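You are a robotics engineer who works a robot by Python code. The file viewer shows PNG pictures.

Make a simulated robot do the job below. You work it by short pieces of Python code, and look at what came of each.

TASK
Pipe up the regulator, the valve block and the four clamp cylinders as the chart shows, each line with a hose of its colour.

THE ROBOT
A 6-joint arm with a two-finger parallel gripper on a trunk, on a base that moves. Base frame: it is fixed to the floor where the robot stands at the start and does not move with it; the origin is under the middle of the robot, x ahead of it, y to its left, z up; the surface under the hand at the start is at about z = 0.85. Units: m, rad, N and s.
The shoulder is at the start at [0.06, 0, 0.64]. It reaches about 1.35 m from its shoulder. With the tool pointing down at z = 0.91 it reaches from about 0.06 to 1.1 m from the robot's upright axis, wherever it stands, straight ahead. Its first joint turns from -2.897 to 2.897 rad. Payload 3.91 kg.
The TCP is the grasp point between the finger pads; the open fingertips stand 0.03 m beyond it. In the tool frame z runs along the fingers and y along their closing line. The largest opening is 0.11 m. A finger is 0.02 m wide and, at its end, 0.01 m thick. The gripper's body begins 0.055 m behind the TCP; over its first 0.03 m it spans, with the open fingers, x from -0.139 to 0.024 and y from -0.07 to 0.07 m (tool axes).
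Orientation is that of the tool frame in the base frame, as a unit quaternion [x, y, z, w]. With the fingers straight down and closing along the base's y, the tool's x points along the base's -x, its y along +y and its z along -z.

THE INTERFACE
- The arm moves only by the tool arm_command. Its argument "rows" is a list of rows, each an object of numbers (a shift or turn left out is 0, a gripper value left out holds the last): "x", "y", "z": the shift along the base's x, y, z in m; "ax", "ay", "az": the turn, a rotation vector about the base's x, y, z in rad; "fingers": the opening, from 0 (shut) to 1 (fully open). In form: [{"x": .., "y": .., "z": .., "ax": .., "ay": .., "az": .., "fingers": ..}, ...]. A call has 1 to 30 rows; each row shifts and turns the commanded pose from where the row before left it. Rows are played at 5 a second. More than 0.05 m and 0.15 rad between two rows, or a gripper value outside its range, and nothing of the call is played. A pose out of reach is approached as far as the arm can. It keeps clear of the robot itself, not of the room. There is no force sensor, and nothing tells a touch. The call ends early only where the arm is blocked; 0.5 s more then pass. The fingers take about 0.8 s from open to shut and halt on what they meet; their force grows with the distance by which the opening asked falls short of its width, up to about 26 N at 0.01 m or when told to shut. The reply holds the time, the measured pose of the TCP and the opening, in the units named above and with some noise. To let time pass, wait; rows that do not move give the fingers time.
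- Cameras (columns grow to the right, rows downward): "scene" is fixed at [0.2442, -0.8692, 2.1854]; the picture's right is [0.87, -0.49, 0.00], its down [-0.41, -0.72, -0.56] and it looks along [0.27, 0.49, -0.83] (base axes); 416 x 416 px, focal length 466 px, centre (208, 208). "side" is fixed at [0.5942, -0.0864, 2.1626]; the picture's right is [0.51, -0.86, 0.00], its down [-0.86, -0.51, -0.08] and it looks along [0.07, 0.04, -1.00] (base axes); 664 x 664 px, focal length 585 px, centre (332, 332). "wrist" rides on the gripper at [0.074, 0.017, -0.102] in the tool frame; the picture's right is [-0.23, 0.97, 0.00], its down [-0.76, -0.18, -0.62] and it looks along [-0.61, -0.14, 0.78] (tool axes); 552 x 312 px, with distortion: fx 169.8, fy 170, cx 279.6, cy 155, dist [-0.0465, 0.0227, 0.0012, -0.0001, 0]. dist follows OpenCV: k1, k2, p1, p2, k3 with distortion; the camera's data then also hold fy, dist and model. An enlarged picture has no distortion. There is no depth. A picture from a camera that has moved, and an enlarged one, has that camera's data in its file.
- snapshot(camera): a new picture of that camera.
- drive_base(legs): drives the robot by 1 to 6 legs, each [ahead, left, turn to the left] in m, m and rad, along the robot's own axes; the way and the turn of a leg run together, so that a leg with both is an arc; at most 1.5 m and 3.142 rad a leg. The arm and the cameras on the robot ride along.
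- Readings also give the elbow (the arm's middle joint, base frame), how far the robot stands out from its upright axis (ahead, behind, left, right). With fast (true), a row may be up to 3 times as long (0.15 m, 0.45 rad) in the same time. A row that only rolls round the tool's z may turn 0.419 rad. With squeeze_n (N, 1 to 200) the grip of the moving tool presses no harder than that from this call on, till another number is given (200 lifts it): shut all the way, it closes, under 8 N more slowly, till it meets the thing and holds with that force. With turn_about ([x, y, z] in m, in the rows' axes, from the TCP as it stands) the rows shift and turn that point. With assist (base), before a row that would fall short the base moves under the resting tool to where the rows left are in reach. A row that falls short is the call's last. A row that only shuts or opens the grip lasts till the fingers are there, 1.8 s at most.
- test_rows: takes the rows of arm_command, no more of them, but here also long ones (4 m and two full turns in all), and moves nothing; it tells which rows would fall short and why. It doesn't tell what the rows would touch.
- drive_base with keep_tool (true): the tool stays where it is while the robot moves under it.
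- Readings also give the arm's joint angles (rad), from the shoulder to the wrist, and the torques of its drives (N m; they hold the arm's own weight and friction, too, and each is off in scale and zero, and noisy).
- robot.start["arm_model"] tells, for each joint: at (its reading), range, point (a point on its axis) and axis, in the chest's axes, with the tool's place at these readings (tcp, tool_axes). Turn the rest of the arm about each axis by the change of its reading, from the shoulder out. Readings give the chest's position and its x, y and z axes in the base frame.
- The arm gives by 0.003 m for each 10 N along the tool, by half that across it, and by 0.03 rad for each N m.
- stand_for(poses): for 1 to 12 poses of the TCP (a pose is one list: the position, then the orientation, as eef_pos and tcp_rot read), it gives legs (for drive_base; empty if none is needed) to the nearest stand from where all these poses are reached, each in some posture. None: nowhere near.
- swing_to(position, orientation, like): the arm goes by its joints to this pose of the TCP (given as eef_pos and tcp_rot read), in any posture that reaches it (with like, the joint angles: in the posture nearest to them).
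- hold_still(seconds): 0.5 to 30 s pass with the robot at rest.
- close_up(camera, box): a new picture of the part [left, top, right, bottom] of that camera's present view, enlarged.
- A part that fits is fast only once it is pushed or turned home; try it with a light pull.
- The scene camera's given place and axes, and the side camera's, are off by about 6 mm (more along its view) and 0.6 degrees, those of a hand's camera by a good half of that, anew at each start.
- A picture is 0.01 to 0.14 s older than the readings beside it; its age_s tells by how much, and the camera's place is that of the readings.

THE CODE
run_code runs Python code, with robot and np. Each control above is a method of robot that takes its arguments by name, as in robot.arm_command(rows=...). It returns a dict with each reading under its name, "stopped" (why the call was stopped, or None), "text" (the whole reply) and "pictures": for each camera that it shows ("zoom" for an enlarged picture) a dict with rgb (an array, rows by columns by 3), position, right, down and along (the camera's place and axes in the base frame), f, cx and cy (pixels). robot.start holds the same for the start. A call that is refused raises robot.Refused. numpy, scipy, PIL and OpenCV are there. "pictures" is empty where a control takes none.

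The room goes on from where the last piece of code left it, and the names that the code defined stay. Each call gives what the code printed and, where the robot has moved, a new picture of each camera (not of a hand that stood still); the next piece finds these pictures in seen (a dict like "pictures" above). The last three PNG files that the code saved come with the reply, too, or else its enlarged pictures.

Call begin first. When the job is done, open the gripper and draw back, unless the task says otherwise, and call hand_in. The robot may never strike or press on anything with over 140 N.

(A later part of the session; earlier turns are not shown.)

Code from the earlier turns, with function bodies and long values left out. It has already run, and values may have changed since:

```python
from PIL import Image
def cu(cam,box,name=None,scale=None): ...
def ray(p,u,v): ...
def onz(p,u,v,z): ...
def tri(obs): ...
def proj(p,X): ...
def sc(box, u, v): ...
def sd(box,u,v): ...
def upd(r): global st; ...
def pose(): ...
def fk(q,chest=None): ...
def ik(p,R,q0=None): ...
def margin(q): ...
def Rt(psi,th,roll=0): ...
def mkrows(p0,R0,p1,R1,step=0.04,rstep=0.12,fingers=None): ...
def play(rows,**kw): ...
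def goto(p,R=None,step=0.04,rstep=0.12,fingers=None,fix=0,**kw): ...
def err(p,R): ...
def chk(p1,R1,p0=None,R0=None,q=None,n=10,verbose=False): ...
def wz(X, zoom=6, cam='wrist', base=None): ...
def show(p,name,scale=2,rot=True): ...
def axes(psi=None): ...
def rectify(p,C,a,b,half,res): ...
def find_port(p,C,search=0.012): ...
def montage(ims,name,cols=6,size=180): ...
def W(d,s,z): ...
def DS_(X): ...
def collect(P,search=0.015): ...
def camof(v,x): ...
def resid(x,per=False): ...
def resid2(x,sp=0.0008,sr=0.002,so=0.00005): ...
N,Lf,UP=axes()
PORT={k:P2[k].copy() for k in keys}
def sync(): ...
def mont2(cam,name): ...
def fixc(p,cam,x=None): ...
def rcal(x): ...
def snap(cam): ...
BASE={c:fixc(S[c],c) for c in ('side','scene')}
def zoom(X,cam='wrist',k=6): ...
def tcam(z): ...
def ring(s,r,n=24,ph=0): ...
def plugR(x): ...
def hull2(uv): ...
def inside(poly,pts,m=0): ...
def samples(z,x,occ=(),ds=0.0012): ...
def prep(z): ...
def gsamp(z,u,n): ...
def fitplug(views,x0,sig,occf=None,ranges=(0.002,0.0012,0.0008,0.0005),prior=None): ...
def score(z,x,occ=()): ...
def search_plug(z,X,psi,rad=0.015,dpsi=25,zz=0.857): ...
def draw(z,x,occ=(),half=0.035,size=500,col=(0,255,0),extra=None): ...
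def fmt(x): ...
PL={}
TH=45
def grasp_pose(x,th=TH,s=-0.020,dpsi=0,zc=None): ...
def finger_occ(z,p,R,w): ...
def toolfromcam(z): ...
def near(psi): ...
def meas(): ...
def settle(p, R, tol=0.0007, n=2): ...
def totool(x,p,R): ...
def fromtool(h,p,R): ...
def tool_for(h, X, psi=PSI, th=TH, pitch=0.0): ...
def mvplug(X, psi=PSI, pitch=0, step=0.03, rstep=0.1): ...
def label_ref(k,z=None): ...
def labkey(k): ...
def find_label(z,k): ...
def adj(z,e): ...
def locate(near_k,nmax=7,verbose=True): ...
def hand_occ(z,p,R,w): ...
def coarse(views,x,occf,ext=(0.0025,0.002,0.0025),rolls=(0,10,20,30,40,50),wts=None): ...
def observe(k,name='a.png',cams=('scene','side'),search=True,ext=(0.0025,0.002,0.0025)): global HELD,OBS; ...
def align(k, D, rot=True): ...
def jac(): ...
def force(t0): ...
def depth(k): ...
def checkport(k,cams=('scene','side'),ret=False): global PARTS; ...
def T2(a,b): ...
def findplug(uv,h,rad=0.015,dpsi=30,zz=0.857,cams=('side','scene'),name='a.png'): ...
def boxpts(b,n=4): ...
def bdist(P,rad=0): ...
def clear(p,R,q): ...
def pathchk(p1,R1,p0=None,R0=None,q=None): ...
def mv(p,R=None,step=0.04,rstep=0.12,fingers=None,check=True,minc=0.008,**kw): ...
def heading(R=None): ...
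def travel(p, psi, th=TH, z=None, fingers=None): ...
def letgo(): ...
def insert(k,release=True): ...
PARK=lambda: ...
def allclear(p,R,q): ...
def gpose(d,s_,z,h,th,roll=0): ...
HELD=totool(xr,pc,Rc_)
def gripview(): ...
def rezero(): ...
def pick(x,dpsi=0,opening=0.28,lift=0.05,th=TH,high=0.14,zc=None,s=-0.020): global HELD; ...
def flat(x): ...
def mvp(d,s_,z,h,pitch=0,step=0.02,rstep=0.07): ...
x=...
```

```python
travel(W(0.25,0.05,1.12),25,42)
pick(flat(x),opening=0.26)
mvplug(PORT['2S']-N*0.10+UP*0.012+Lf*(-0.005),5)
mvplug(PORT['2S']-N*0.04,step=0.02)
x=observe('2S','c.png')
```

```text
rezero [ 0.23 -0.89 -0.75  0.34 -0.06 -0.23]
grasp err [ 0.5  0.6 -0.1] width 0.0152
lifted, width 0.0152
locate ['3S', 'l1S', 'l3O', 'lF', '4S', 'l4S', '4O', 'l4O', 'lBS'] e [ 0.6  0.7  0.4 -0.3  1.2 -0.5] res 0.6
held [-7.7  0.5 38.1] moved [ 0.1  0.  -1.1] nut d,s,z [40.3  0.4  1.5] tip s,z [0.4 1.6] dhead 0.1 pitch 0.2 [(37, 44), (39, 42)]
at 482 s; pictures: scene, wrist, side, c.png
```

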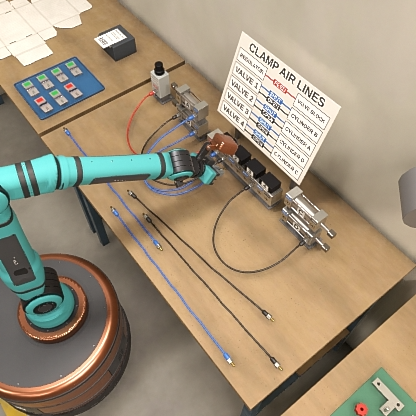

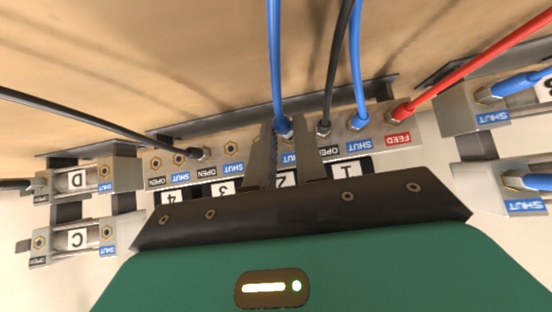

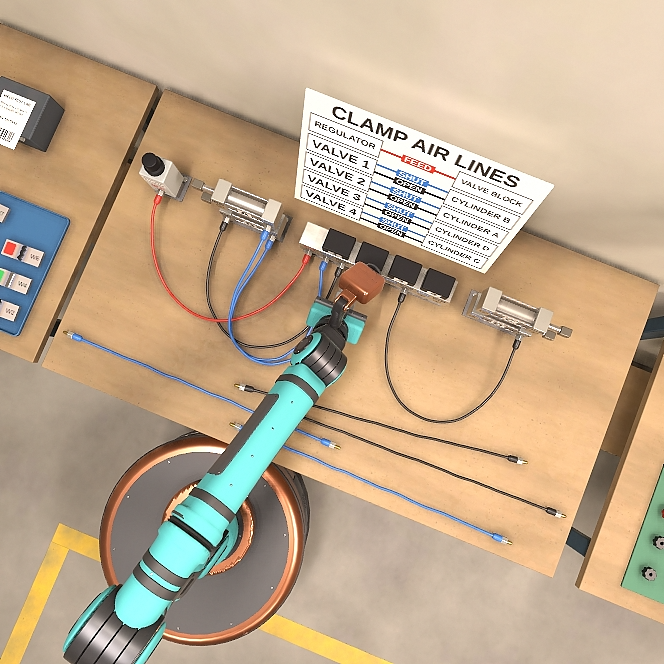

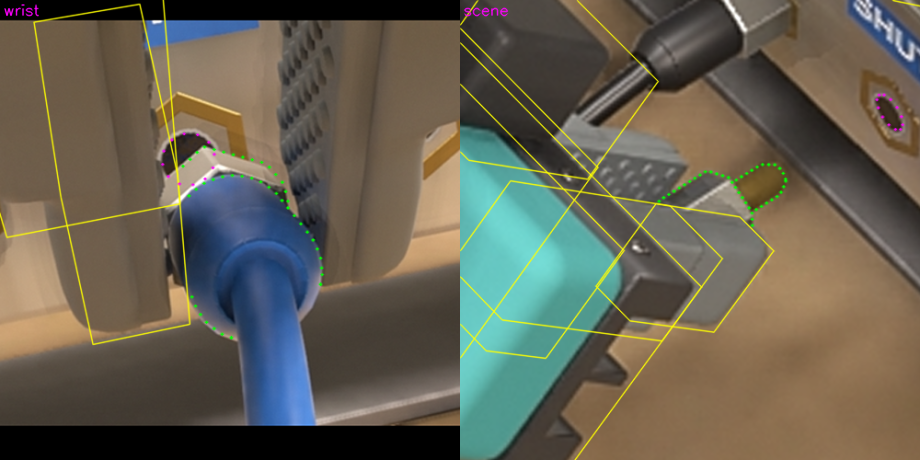

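```python
if insert('2S'):
    PARK()
    montage(checkport('2S'),'b.png',2,400)
    x=findplug((241,387),105,name='c.png')
```

```text
locate ['3S', 'l3S', 'l1S', 'l3O', 'lF', '4S', 'l4S', '4O', 'l4O', 'DS', 'lDS'] e [-1.1  0.2 -0.1  0.2  1.3 -0. ] res 0.6
held [-7.5  0.8 37.7] moved [ 0.2  0.3 -0.4] nut d,s,z [16.6 -0.6 -0.6] tip s,z [-0.5 -0.6] dhead 0.4 pitch -0.4 [(40, 42), (38, 41)]
locate ['3S', 'l3S', 'l1S', 'l3O', 'lF', '4S', 'l4S', '4O', 'l4O', 'lBS'] e [-0.5  0.1  0.2  0.9  0.4 -0.1] res 0.6
held [-7.6  0.8 37.8] moved [-0.  -0.   0.1] nut d,s,z [17.3 -0.2  0.6] tip s,z [-0.1  0.4] dhead 0.4 pitch -0.7 [(39, 42), (38, 40)]
in [ 9.5 -0.3  0.1] [ 3.8  1.8 -0.6]
0.001 [ 4.5 -0.4  0.2] [12.4 -0.2  0.4]
-0.003 [ 0.1 -0.1  0.3] [11.2  0.9  1.4]
-0.005 [ 0.1 -0.1  0.3] [15.1  0.2  1. ]
pull [-0. -0.  0.] [-8.4  0.1 -1. ]
2S nut d,s,z [-0.1  0.2 -0.3] dhead 0.1 pitch 0.8 [(73, 83), (75, 82)]
6.6 [0.4786 0.0817 0.8565] dsz [0.3315 0.1319 0.8565] head 102.8 pitch 1.0 roll 13 [(93, 107), (84, 100)]
at 497 s; pictures: scene, wrist, side, a.png, b.png, c.png
```

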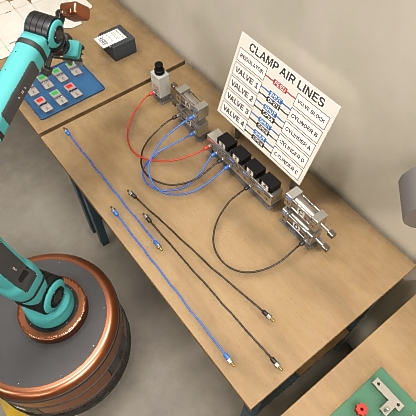

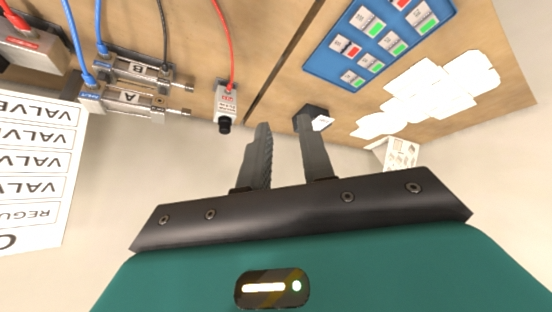

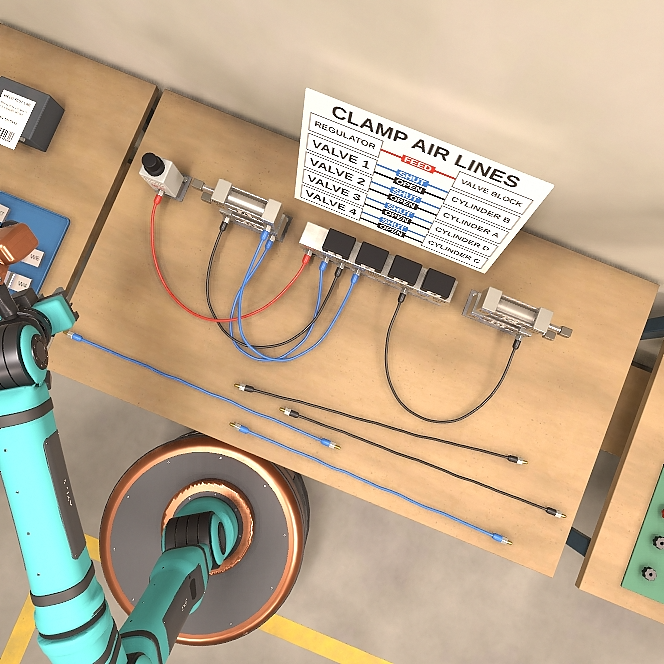

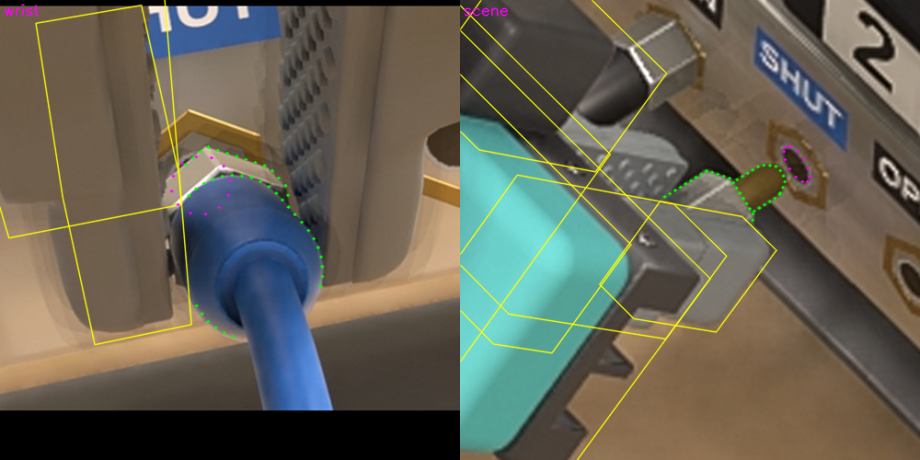

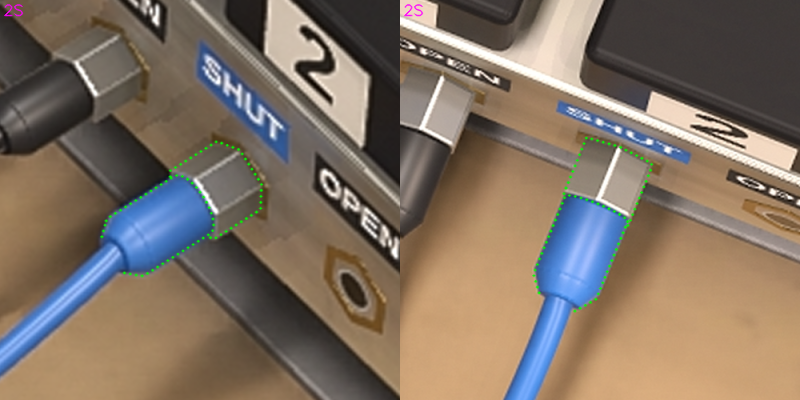

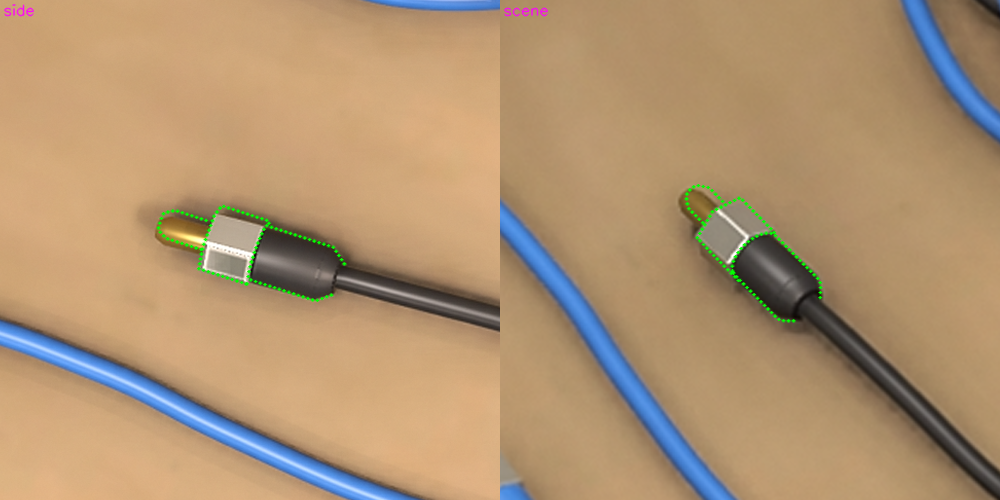

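```python
pick(flat(PL['k3L']),opening=0.26)
mvp(0.27,0.27,1.05,95,step=0.03)
mvp(0.19,0.37,1.17,65,step=0.03)
im1=snap('side')['rgb']
mvp(0.12,0.32,1.08,30)
mvplug(PORT['AO']-N*0.07+UP*0.012)
mvplug(PORT['AO']-N*0.035,step=0.02)
x=observe('AO','c.png')
```

```text
rezero [ 0.05 -0.73  0.52  0.04  0.18  0.33]
grasp err [ 0.   0.2 -0.7] width 0.0151
lifted, width 0.0151
locate ['lAS', 'lBS', 'lR', 'l1S', 'l1O'] e [-0.6  0.1  0.2 -0.9 -0.5  0.1] res 0.5
held [-8.8  0.4 38.4] moved [ 0.2 -0.1 -0.7] nut d,s,z [35.7  0.8  0.6] tip s,z [0.7 0.5] dhead -0.5 pitch -0.4 [(37, 43), (37, 39)]
at 521 s; pictures: scene, wrist, side, c.png
```

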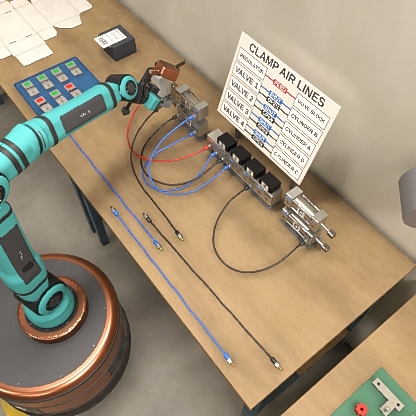

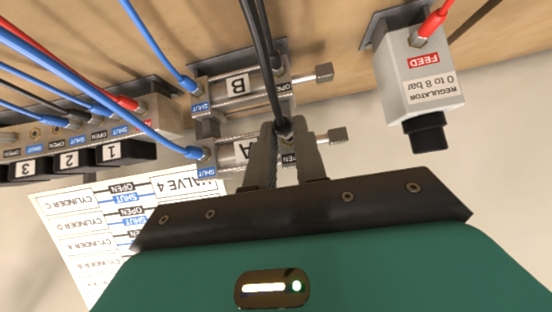

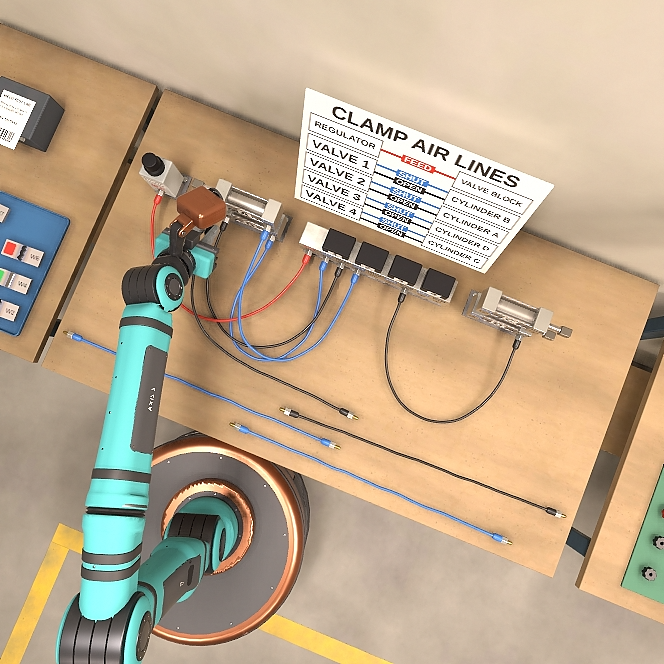

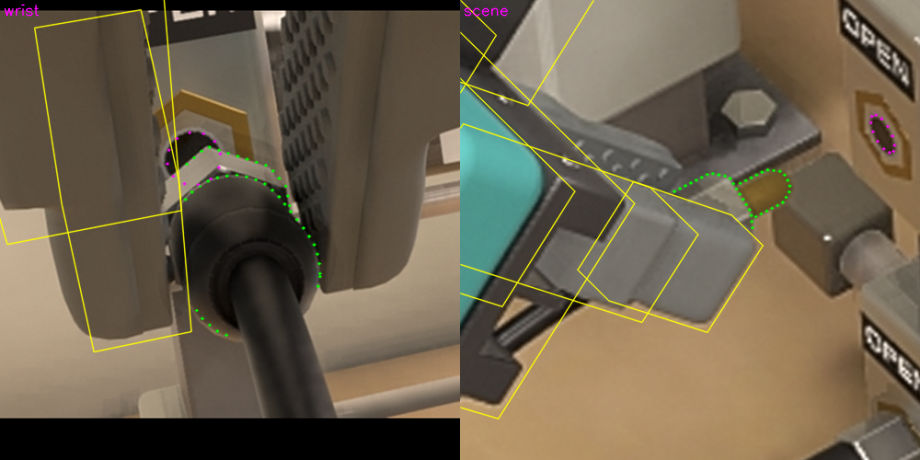

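```python
if insert('AO'):
    PARK()
    montage(checkport('AO'),'b.png',2,400)
    x=findplug((350,415),-85,rad=0.025,name='c.png')
```

```text
locate ['lBO', 'lAS', 'lBS', 'lR', 'l1S'] e [ 0.5 -0.1 -0.1  0.2  0.3  0.3] res 0.3
held [-8.7  0.4 38.3] moved [ 0.1 -0.1 -0.1] nut d,s,z [15.4 -0.4  0.7] tip s,z [-0.6  0.5] dhead -0.9 pitch -1.1 [(35, 42), (32, 39)]
locate ['lBO', 'lAS', 'lBS', 'lR', 'l1S'] e [ 0.4  0.4 -0.6 -0.5  0.1 -0. ] res 0.4
held [-8.7  0.4 38.3] moved [-0.  0. -0.] nut d,s,z [17.   0.4 -0.7] tip s,z [ 0.3 -1. ] dhead -0.9 pitch -1.2 [(37, 40), (32, 39)]
locate ['lBO', 'lAS', 'lBS', 'lR', 'l1S'] e [ 0.1  0.5 -0.2 -1.1 -0.3 -0.2] res 0.4
held [-8.6  0.4 38.2] moved [ 0.1 -0.  -0.1] nut d,s,z [16.5  0.3  1.3] tip s,z [0.1 0.9] dhead -1.1 pitch -1.7 [(36, 40), (32, 39)]
locate ['lBO', 'lAS', 'lBS', 'lR', 'l1S'] e [ 0.7  1.  -0.1 -0.5 -0.1 -1.1] res 0.5
held [-8.8  0.3 38.5] moved [-0.2 -0.1  0.3] nut d,s,z [16.5  0.1 -0.2] tip s,z [-0.1 -0.5] dhead -1.3 pitch -1.7 [(37, 40), (33, 39)]
in [ 9.2 -0.2  0.2] [3.7 0.2 3.3]
0.001 [ 4.9 -0.2  0.3] [10.2  1.5  3.4]
-0.003 [0.9 0.  0.2] [9.  1.6 2.1]
-0.005 [-0.2 -0.2  0.2] [12.3  2.1  3.7]
-0.007 [-0.2 -0.1  0.2] [19.8  2.7  5.2]
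pull [-0.1 -0.3  0.1] [-9.2  1.   1.3]
AO nut d,s,z [-0.6  0.  -0.1] dhead -0.7 pitch 0.8 [(64, 85), (73, 85)]
7.3 [ 0.5469 -0.1677  0.8563] dsz [ 0.3007 -0.1248  0.8563] head -84.3 pitch 0.6 roll 26 [(103, 105), (81, 104)]
at 540 s; pictures: scene, wrist, side, a.png, b.png, c.png
```

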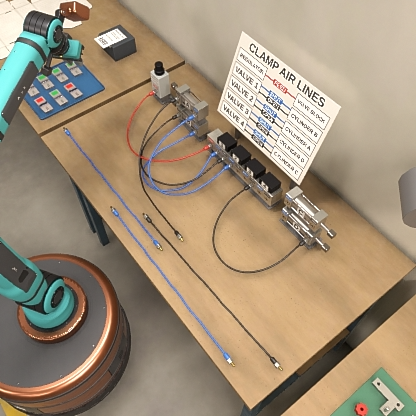

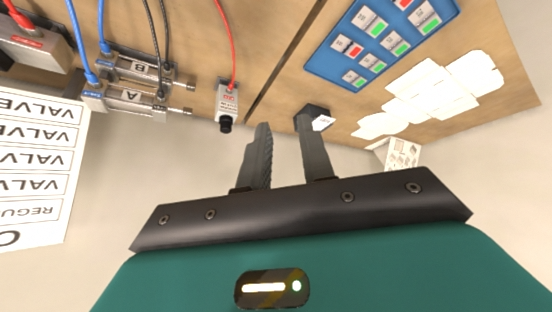

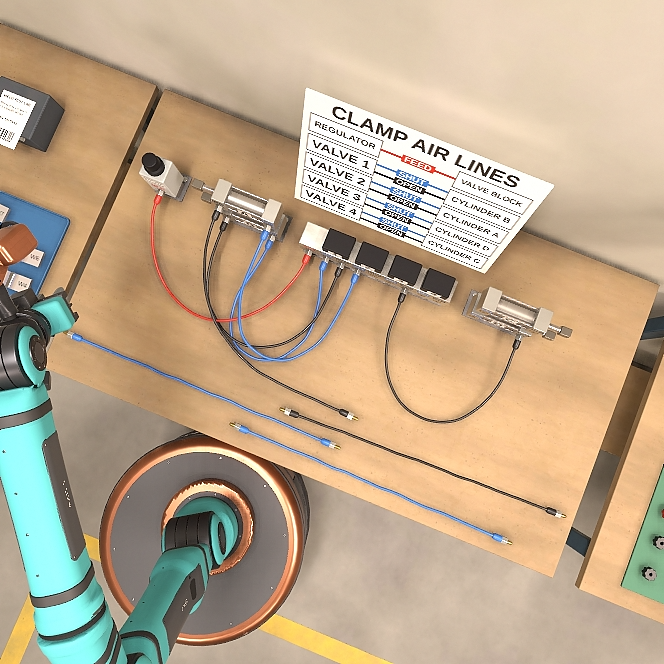

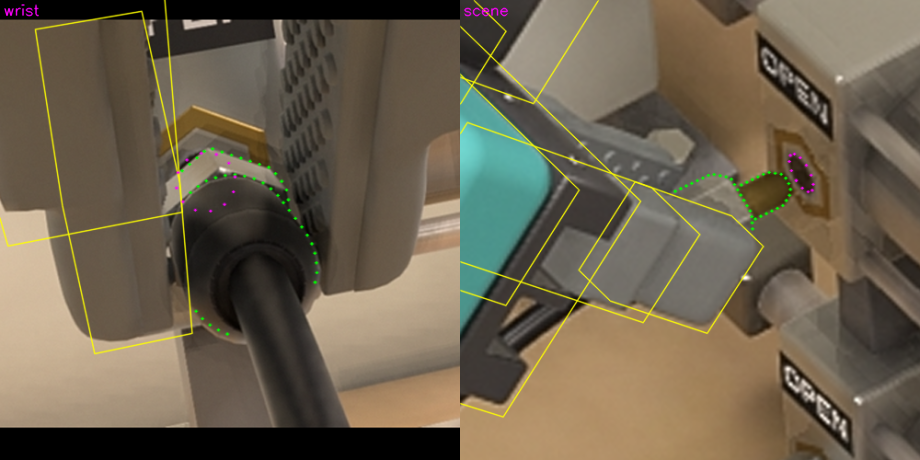

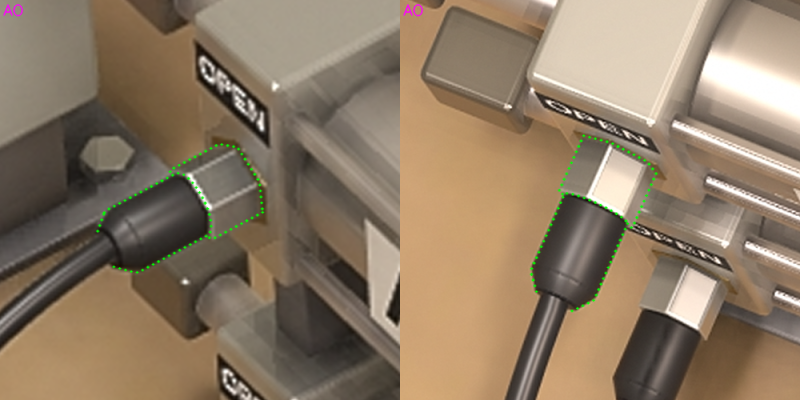

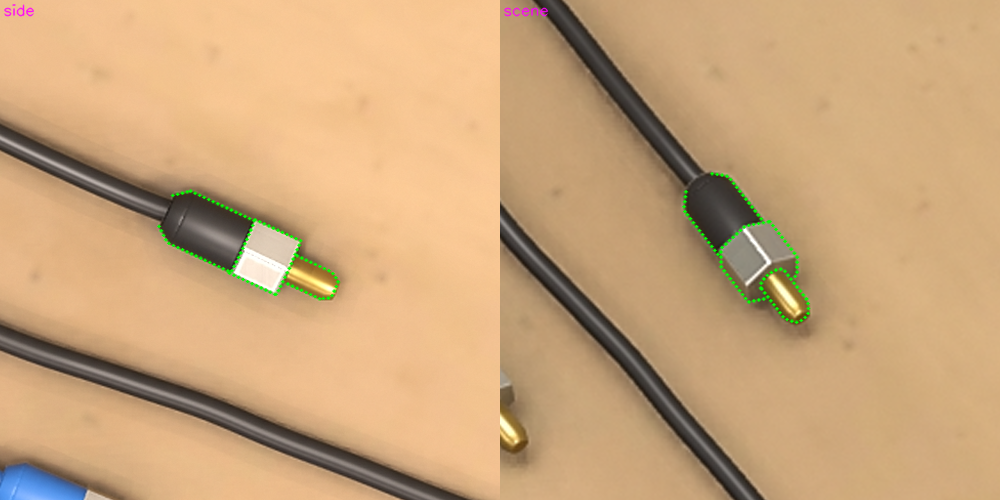

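```python
travel(W(0.28,0.0,1.15),-20,40)
pick(flat(x),opening=0.26,lift=0.07)
mvp(0.2,-0.075,0.945,-45)
mvp(0.11,-0.055,0.925,-5)
mvplug(PORT['2O']-N*0.07+UP*0.008)
mvplug(PORT['2O']-N*0.04,step=0.02)
x=observe('2O','c.png')
```

```text
rezero [-0.74 -0.62 -0.47 -0.3   0.2  -0.09]
grasp err [1.  0.9 0.4] width 0.0151
lifted, width 0.0151
locate ['l1O', 'l1S', '4S', 'l4S', '4O', 'l4O', 'lF', 'DS', 'lDS'] e [-0.4  0.9 -1.3  0.8 -0.  -0.9] res 0.9
held [-9.9  0.3 40.6] moved [-1.  -0.2  0.1] nut d,s,z [39.3  0.1  0.4] tip s,z [-0.   0.5] dhead -0.8 pitch 0.2 [(35, 43), (49, 51)]
at 562 s; pictures: scene, wrist, side, c.png
```

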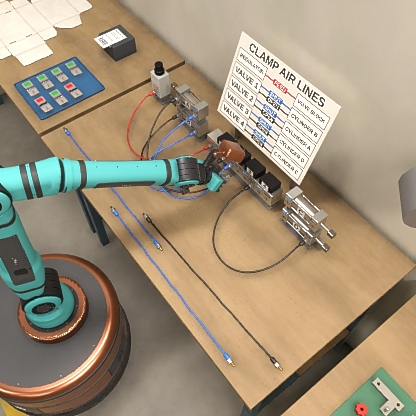

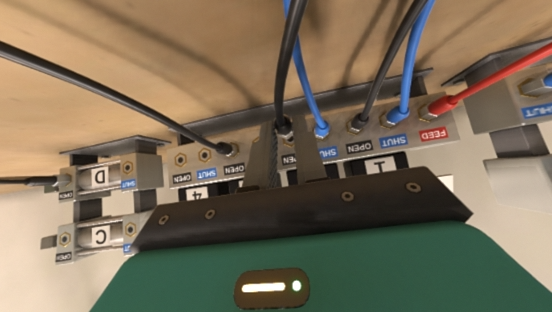

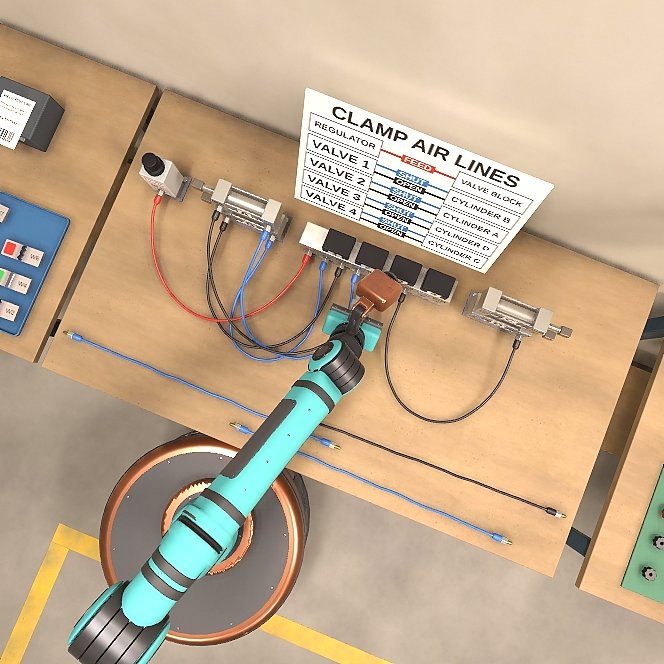

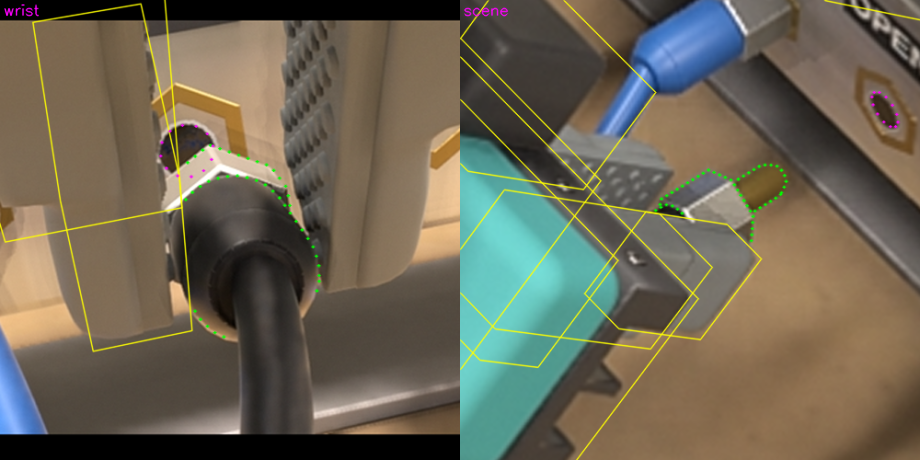

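```python
if insert('2O'):
    PARK()
    montage(checkport('2O'),'b.png',2,400)
    x=findplug((333,444),-81,name='c.png');print(fmt(PL['b3R']))
```

```text
locate ['l1O', 'l3O', 'l1S', '4S', 'l4S', '4O', 'l4O', 'lF', 'DS', 'lDS'] e [ 1.   1.2 -2.   0.2  0.7 -1. ] res 1.0
held [-9.8  0.3 40.4] moved [ 0.1  0.  -0.2] nut d,s,z [17.2  0.1 -0.3] tip s,z [ 0.1 -0.4] dhead -0.0 pitch -0.7 [(39, 43), (45, 50)]
in [ 8.9 -0.4  0.4] [ 4.1 -1.3  0.5]
0.001 [ 4.8 -0.3  0.4] [11.7 -1.2  1.9]
-0.003 [ 0.1 -0.4  0.4] [ 9.3 -1.   3. ]
-0.005 [ 0.1 -0.5  0.4] [16.3 -2.2  3.2]
pull [ 0.2 -0.4  0.3] [-8.4 -1.   2.1]
2O nut d,s,z [-0.4  0.1 -0.3] dhead 0.2 pitch 1.1 [(57, 83), (79, 81)]
7.7 [ 0.4721 -0.166   0.8562] dsz [ 0.3744 -0.1121  0.8562] head -81.8 pitch -0.2 roll 23 [(104, 105), (86, 104)]
[ 0.4723 -0.1661  0.8582] dsz [ 0.3742 -0.1123  0.8582] head -81.4 pitch 3.3 roll -20
at 576 s; pictures: scene, wrist, side, a.png, b.png, c.png
```

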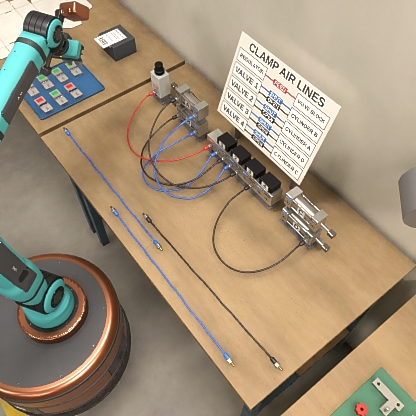

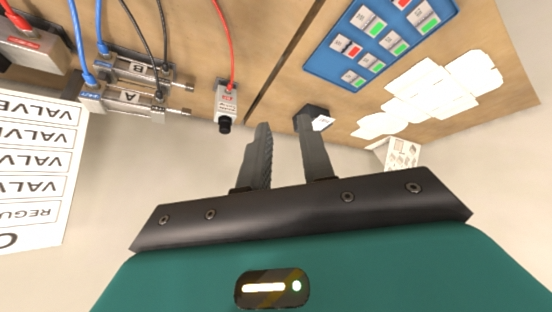

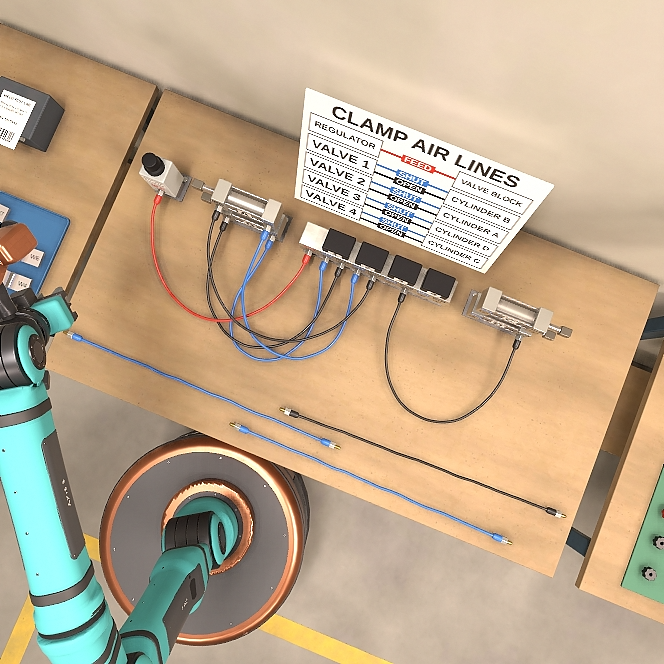

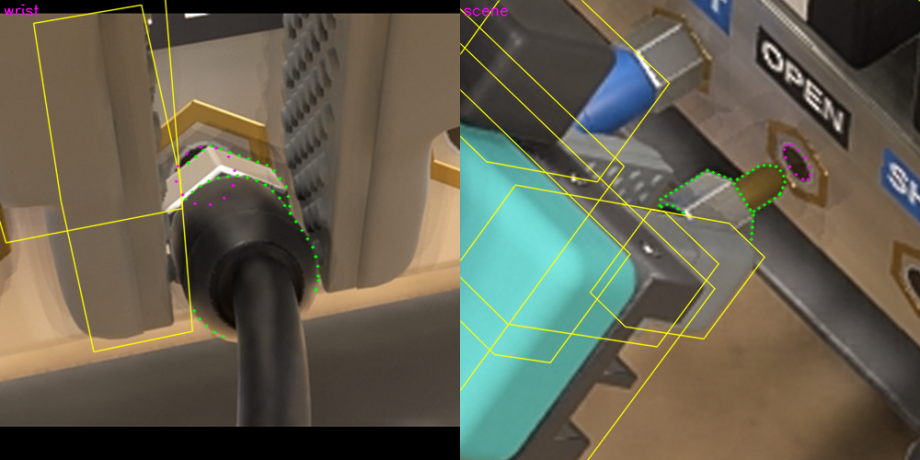

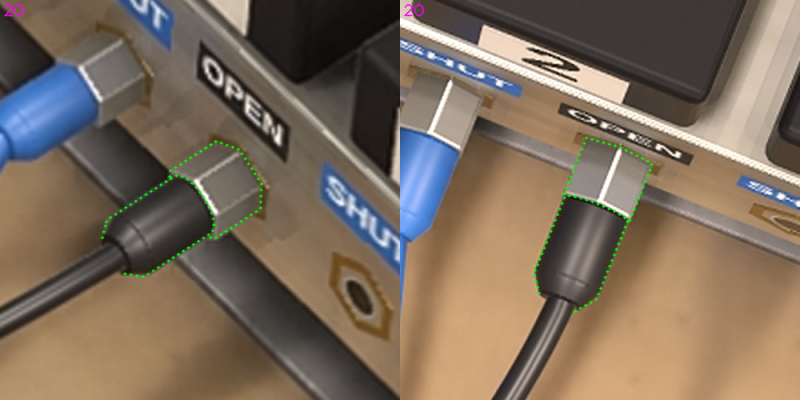

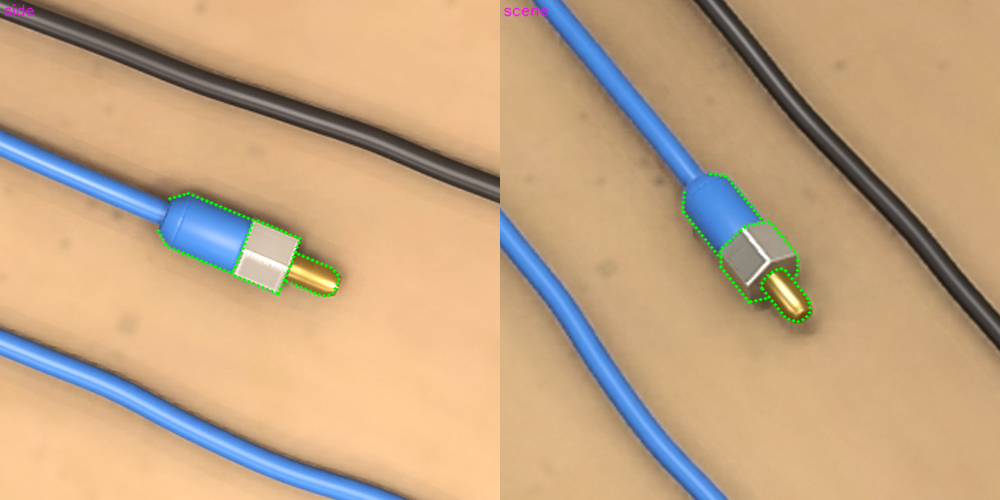

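```python
travel(W(0.33,0.0,1.15),-20,40)
pick(flat(x),opening=0.24)
mvp(0.28,-0.25,1.05,-75,step=0.03)
mvp(0.17,-0.37,1.16,-50,step=0.03)
im1=snap('side')['rgb'];Image.fromarray(im1).save('a.png')
mvp(0.12,-0.31,1.02,-15)
mvplug(PORT['DS']-N*0.08+UP*0.02)
mvplug(PORT['DS']-N*0.035,step=0.02)
x=observe('DS','c.png')
```

```text
rezero [-0.73 -1.54 -0.58  0.19  0.02  0.1 ]
grasp err [0.5 0.3 0.6] width 0.0151
lifted, width 0.0151
locate ['4O', 'l4O', 'lDO', '4S', 'l4S', 'l3O', 'l3S'] e [ 0.8  0.3 -0.7  0.1  0.1 -0.2] res 0.4
held [-9.8  0.8 40.2] moved [-1.4  0.3 -0.1] nut d,s,z [34.9  1.6  1.1] tip s,z [1.6 1.2] dhead -0.1 pitch 0.8 [(40, 43), (44, 44)]
at 601 s; pictures: scene, wrist, side, a.png, c.png
```

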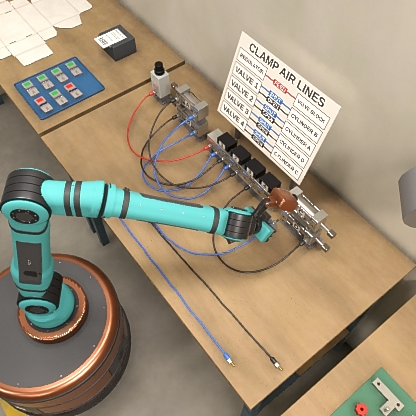

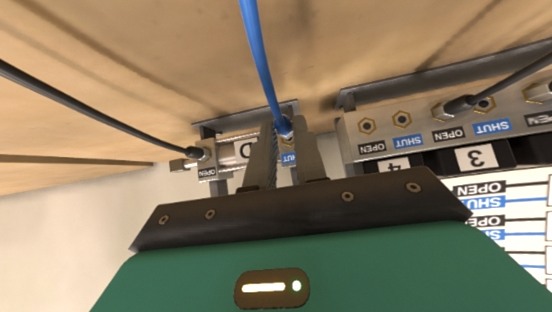

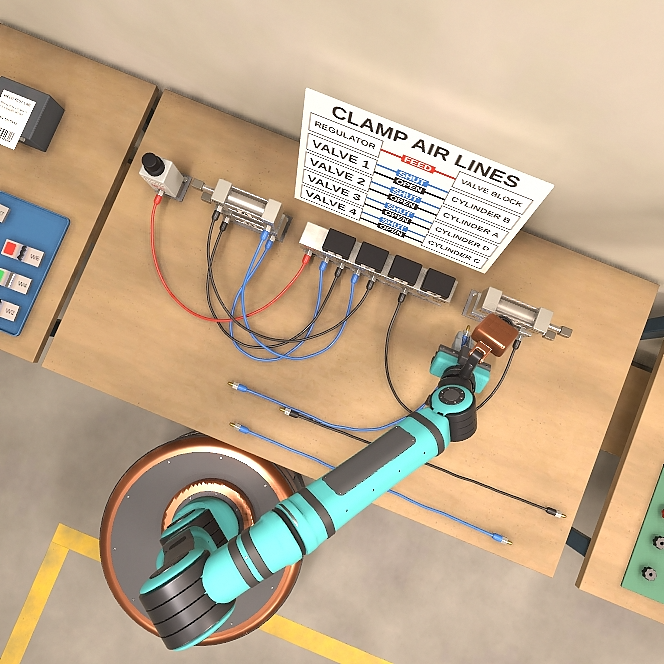

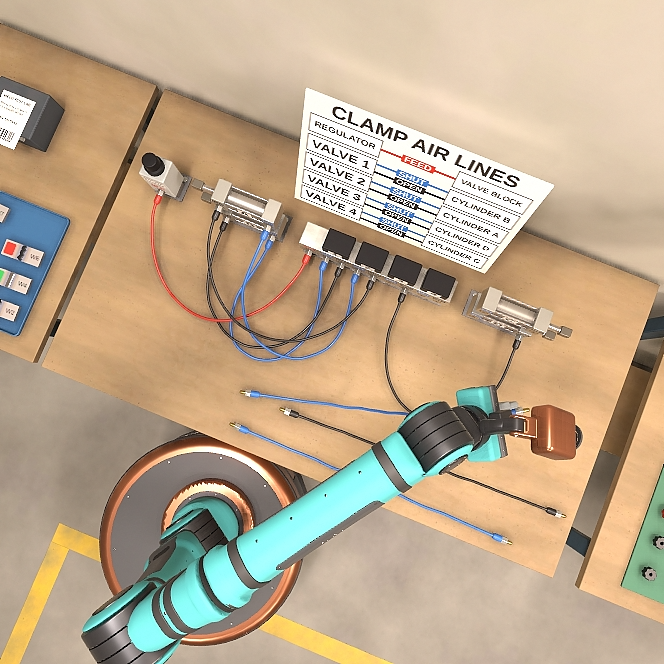

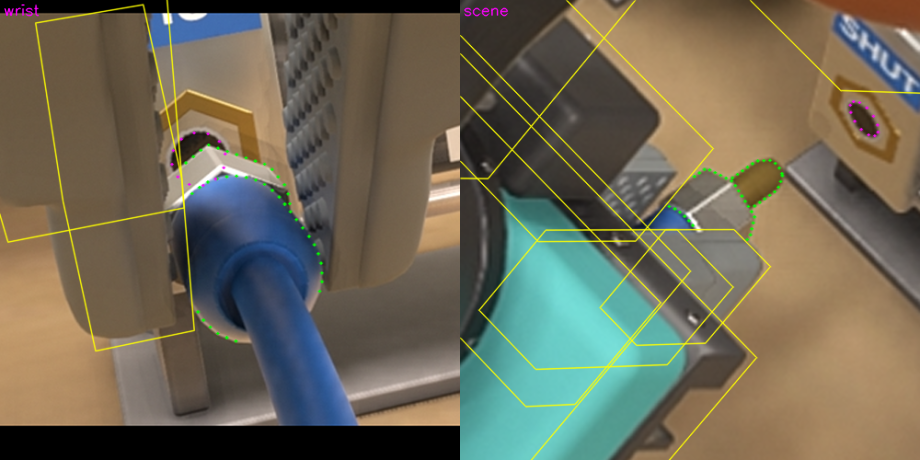

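```python
if insert('DS'):
    PARK()
    montage(checkport('DS'),'b.png',2,400)
    x=findplug((237,387),100,rad=0.03,name='c.png')
```

```text
locate ['4O', 'l4O', 'lDO', '4S', 'l4S', 'l3O', 'l3S'] e [ 0.9  0.1 -0.9  0.7 -0.2  0. ] res 0.5
held [-9.8  0.8 40. ] moved [ 0.1  0.  -0.2] nut d,s,z [17.3  0.4  0.2] tip s,z [0.5 0.5] dhead 0.1 pitch 1.0 [(40, 43), (41, 43)]
in [ 8.9 -0.3  0.4] [3.8 0.5 0.8]
0.001 [ 4.6 -0.1  0.5] [11.   0.9  1.7]
-0.003 [ 0.1 -0.2  0.5] [9.6 0.8 1.7]
-0.005 [-0.  -0.2  0.5] [14.8  0.4  2.2]
pull [-0.1 -0.   0.3] [-7.9  2.7 -0.1]
DS nut d,s,z [-0.8  0.5 -0.2] dhead 0.2 pitch 1.9 [(67, 84), (80, 84)]
7.3 [0.4744 0.0959 0.8564] dsz [0.3336 0.1466 0.8564] head 95.4 pitch -0.1 roll 17 [(102, 107), (86, 96)]
at 616 s; pictures: scene, wrist, side, a.png, b.png, c.png
```

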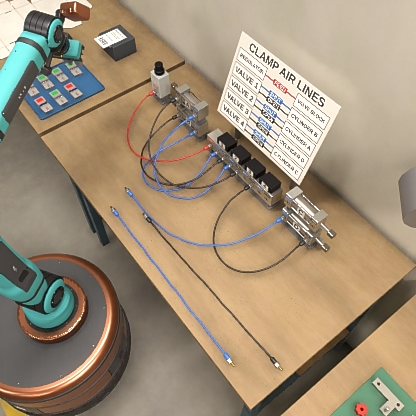

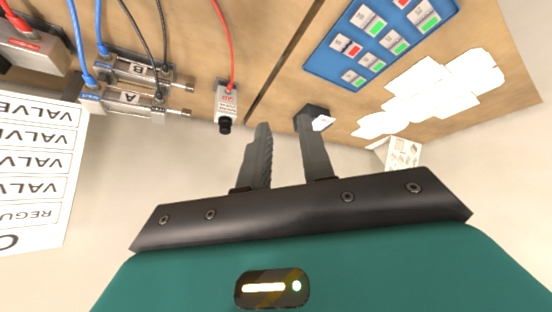

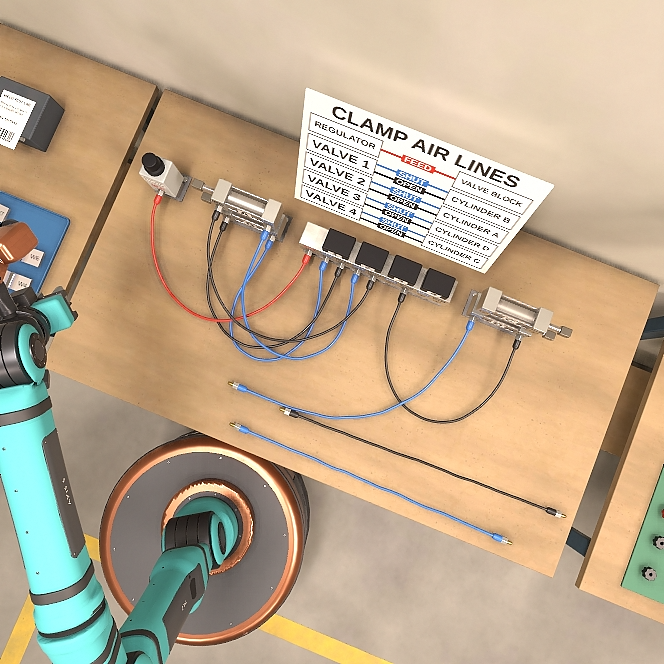

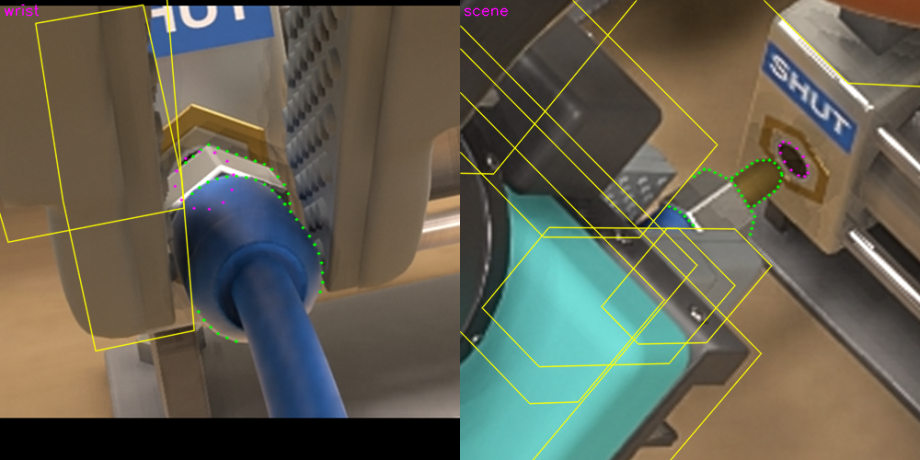

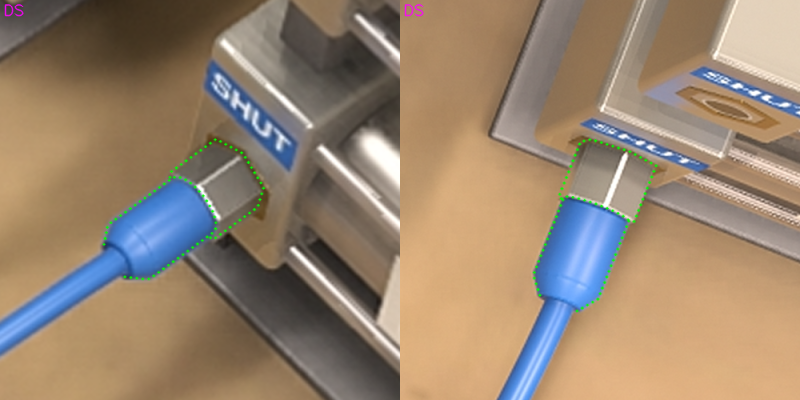

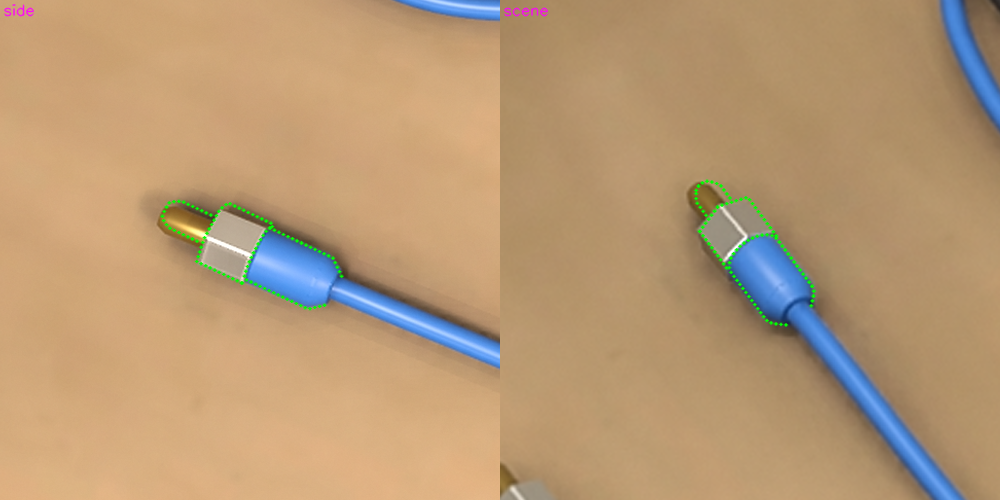

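```python
x[3]=np.radians(98);x[:3]-=N*0.0008
pick(flat(x),opening=0.26,lift=0.08)
mvp(0.22,0.04,0.98,60)
mvp(0.12,-0.07,0.96,20)
mvplug(PORT['3S']-N*0.07+UP*0.02)
mvplug(PORT['3S']-N*0.04,step=0.02)
x=observe('3S','c.png')
```

```text
rezero [-0.86  0.38 -0.02  0.04  0.1  -0.51]
grasp err [ 1.4  0.9 -0.5] width 0.0152
lifted, width 0.0152
locate ['4S', 'l2S', '4O', 'l4O', 'l1O', 'l1S', 'lF', 'lDS'] e [ 0.8  0.3  0.2 -0.2  0.1 -0.1] res 0.6
held [-8.6  0.4 38.6] moved [-0.1 -0.1 -0.2] nut d,s,z [39.1 -0.4 -0.8] tip s,z [-0.5 -0.8] dhead -0.1 pitch 0.3 [(38, 44), (44, 47)]
at 636 s; pictures: scene, wrist, side, c.png
```

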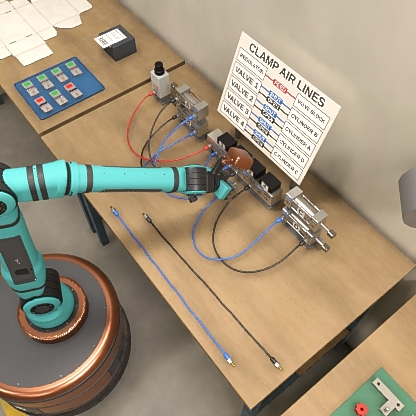

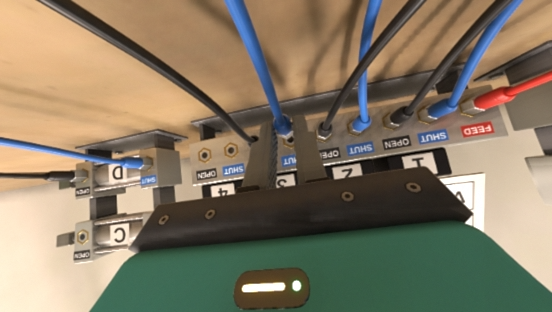

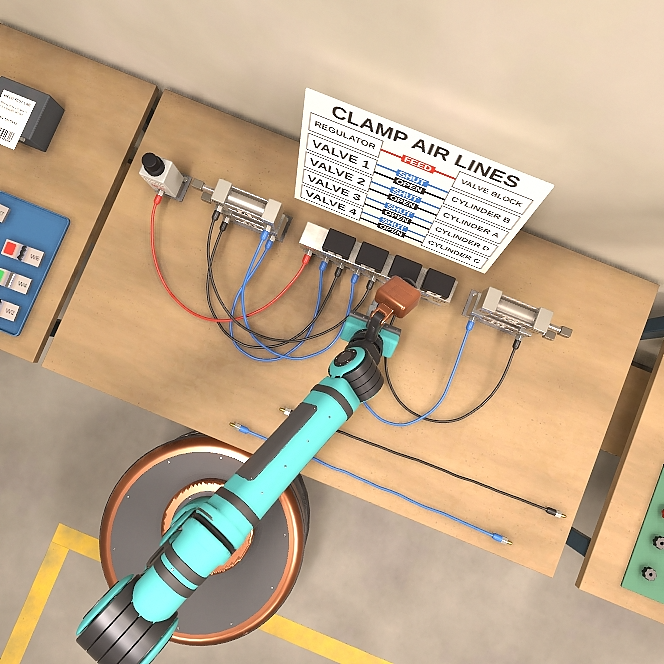

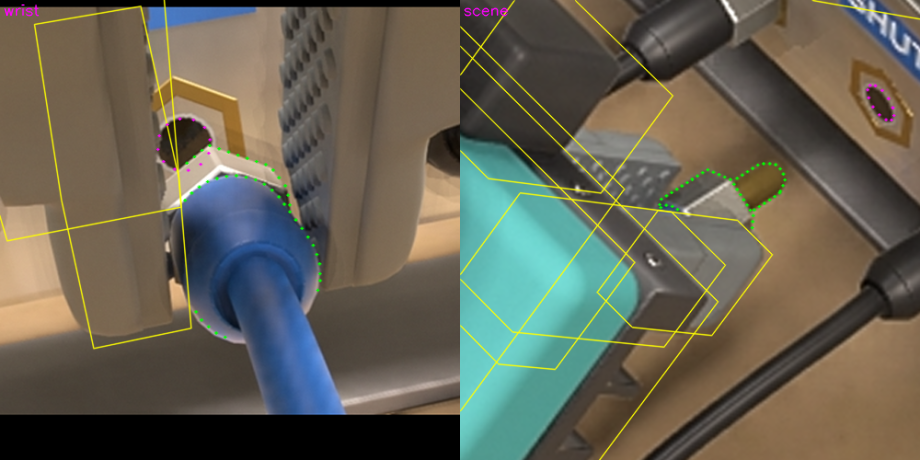

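```python
if insert('3S'):
    PARK()
    montage(checkport('3S'),'b.png',2,400)
    x=findplug((559,515),-80,name='c.png');print(fmt(PL['k4R']))
```

```text
locate ['4S', 'l4S', 'l2S', '4O', 'l4O', 'l1O', 'l1S', 'lF', 'lDS'] e [0.5 0.1 0.6 0.1 1.1 0.1] res 0.7
held [-8.5  0.3 38.6] moved [ 0.  -0.1  0. ] nut d,s,z [16.8  0.2 -0.1] tip s,z [ 0.1 -0.1] dhead -0.5 pitch -0.1 [(40, 43), (40, 46)]
in [ 9.4 -0.1  0.3] [ 4.7  0.4 -0.2]
0.001 [ 4.9 -0.2  0.3] [11.4  0.6 -0.7]
-0.003 [ 0.9 -0.2  0.3] [11.5  1.   0.5]
-0.005 [ 0.  -0.2  0.3] [13.1  1.2  0.4]
-0.007 [-0.  -0.2  0.3] [19.5 -0.2  1.4]
pull [-0.  -0.2  0.1] [-12.4   1.5  -1.4]
3S nut d,s,z [-0.3  0.2 -0.4] dhead -0.3 pitch 1.1 [(73, 84), (79, 82)]
6.9 [ 0.5952 -0.6646  0.8564] dsz [ 0.326  -0.6234  0.8564] head -79.8 pitch 0.6 roll 25 [(107, 111), (100, 112)]
[ 0.5951 -0.6646  0.8566] dsz [ 0.326  -0.6234  0.8566] head -79.7 pitch 0.8 roll 16
at 651 s; pictures: scene, wrist, side, a.png, b.png, c.png
```

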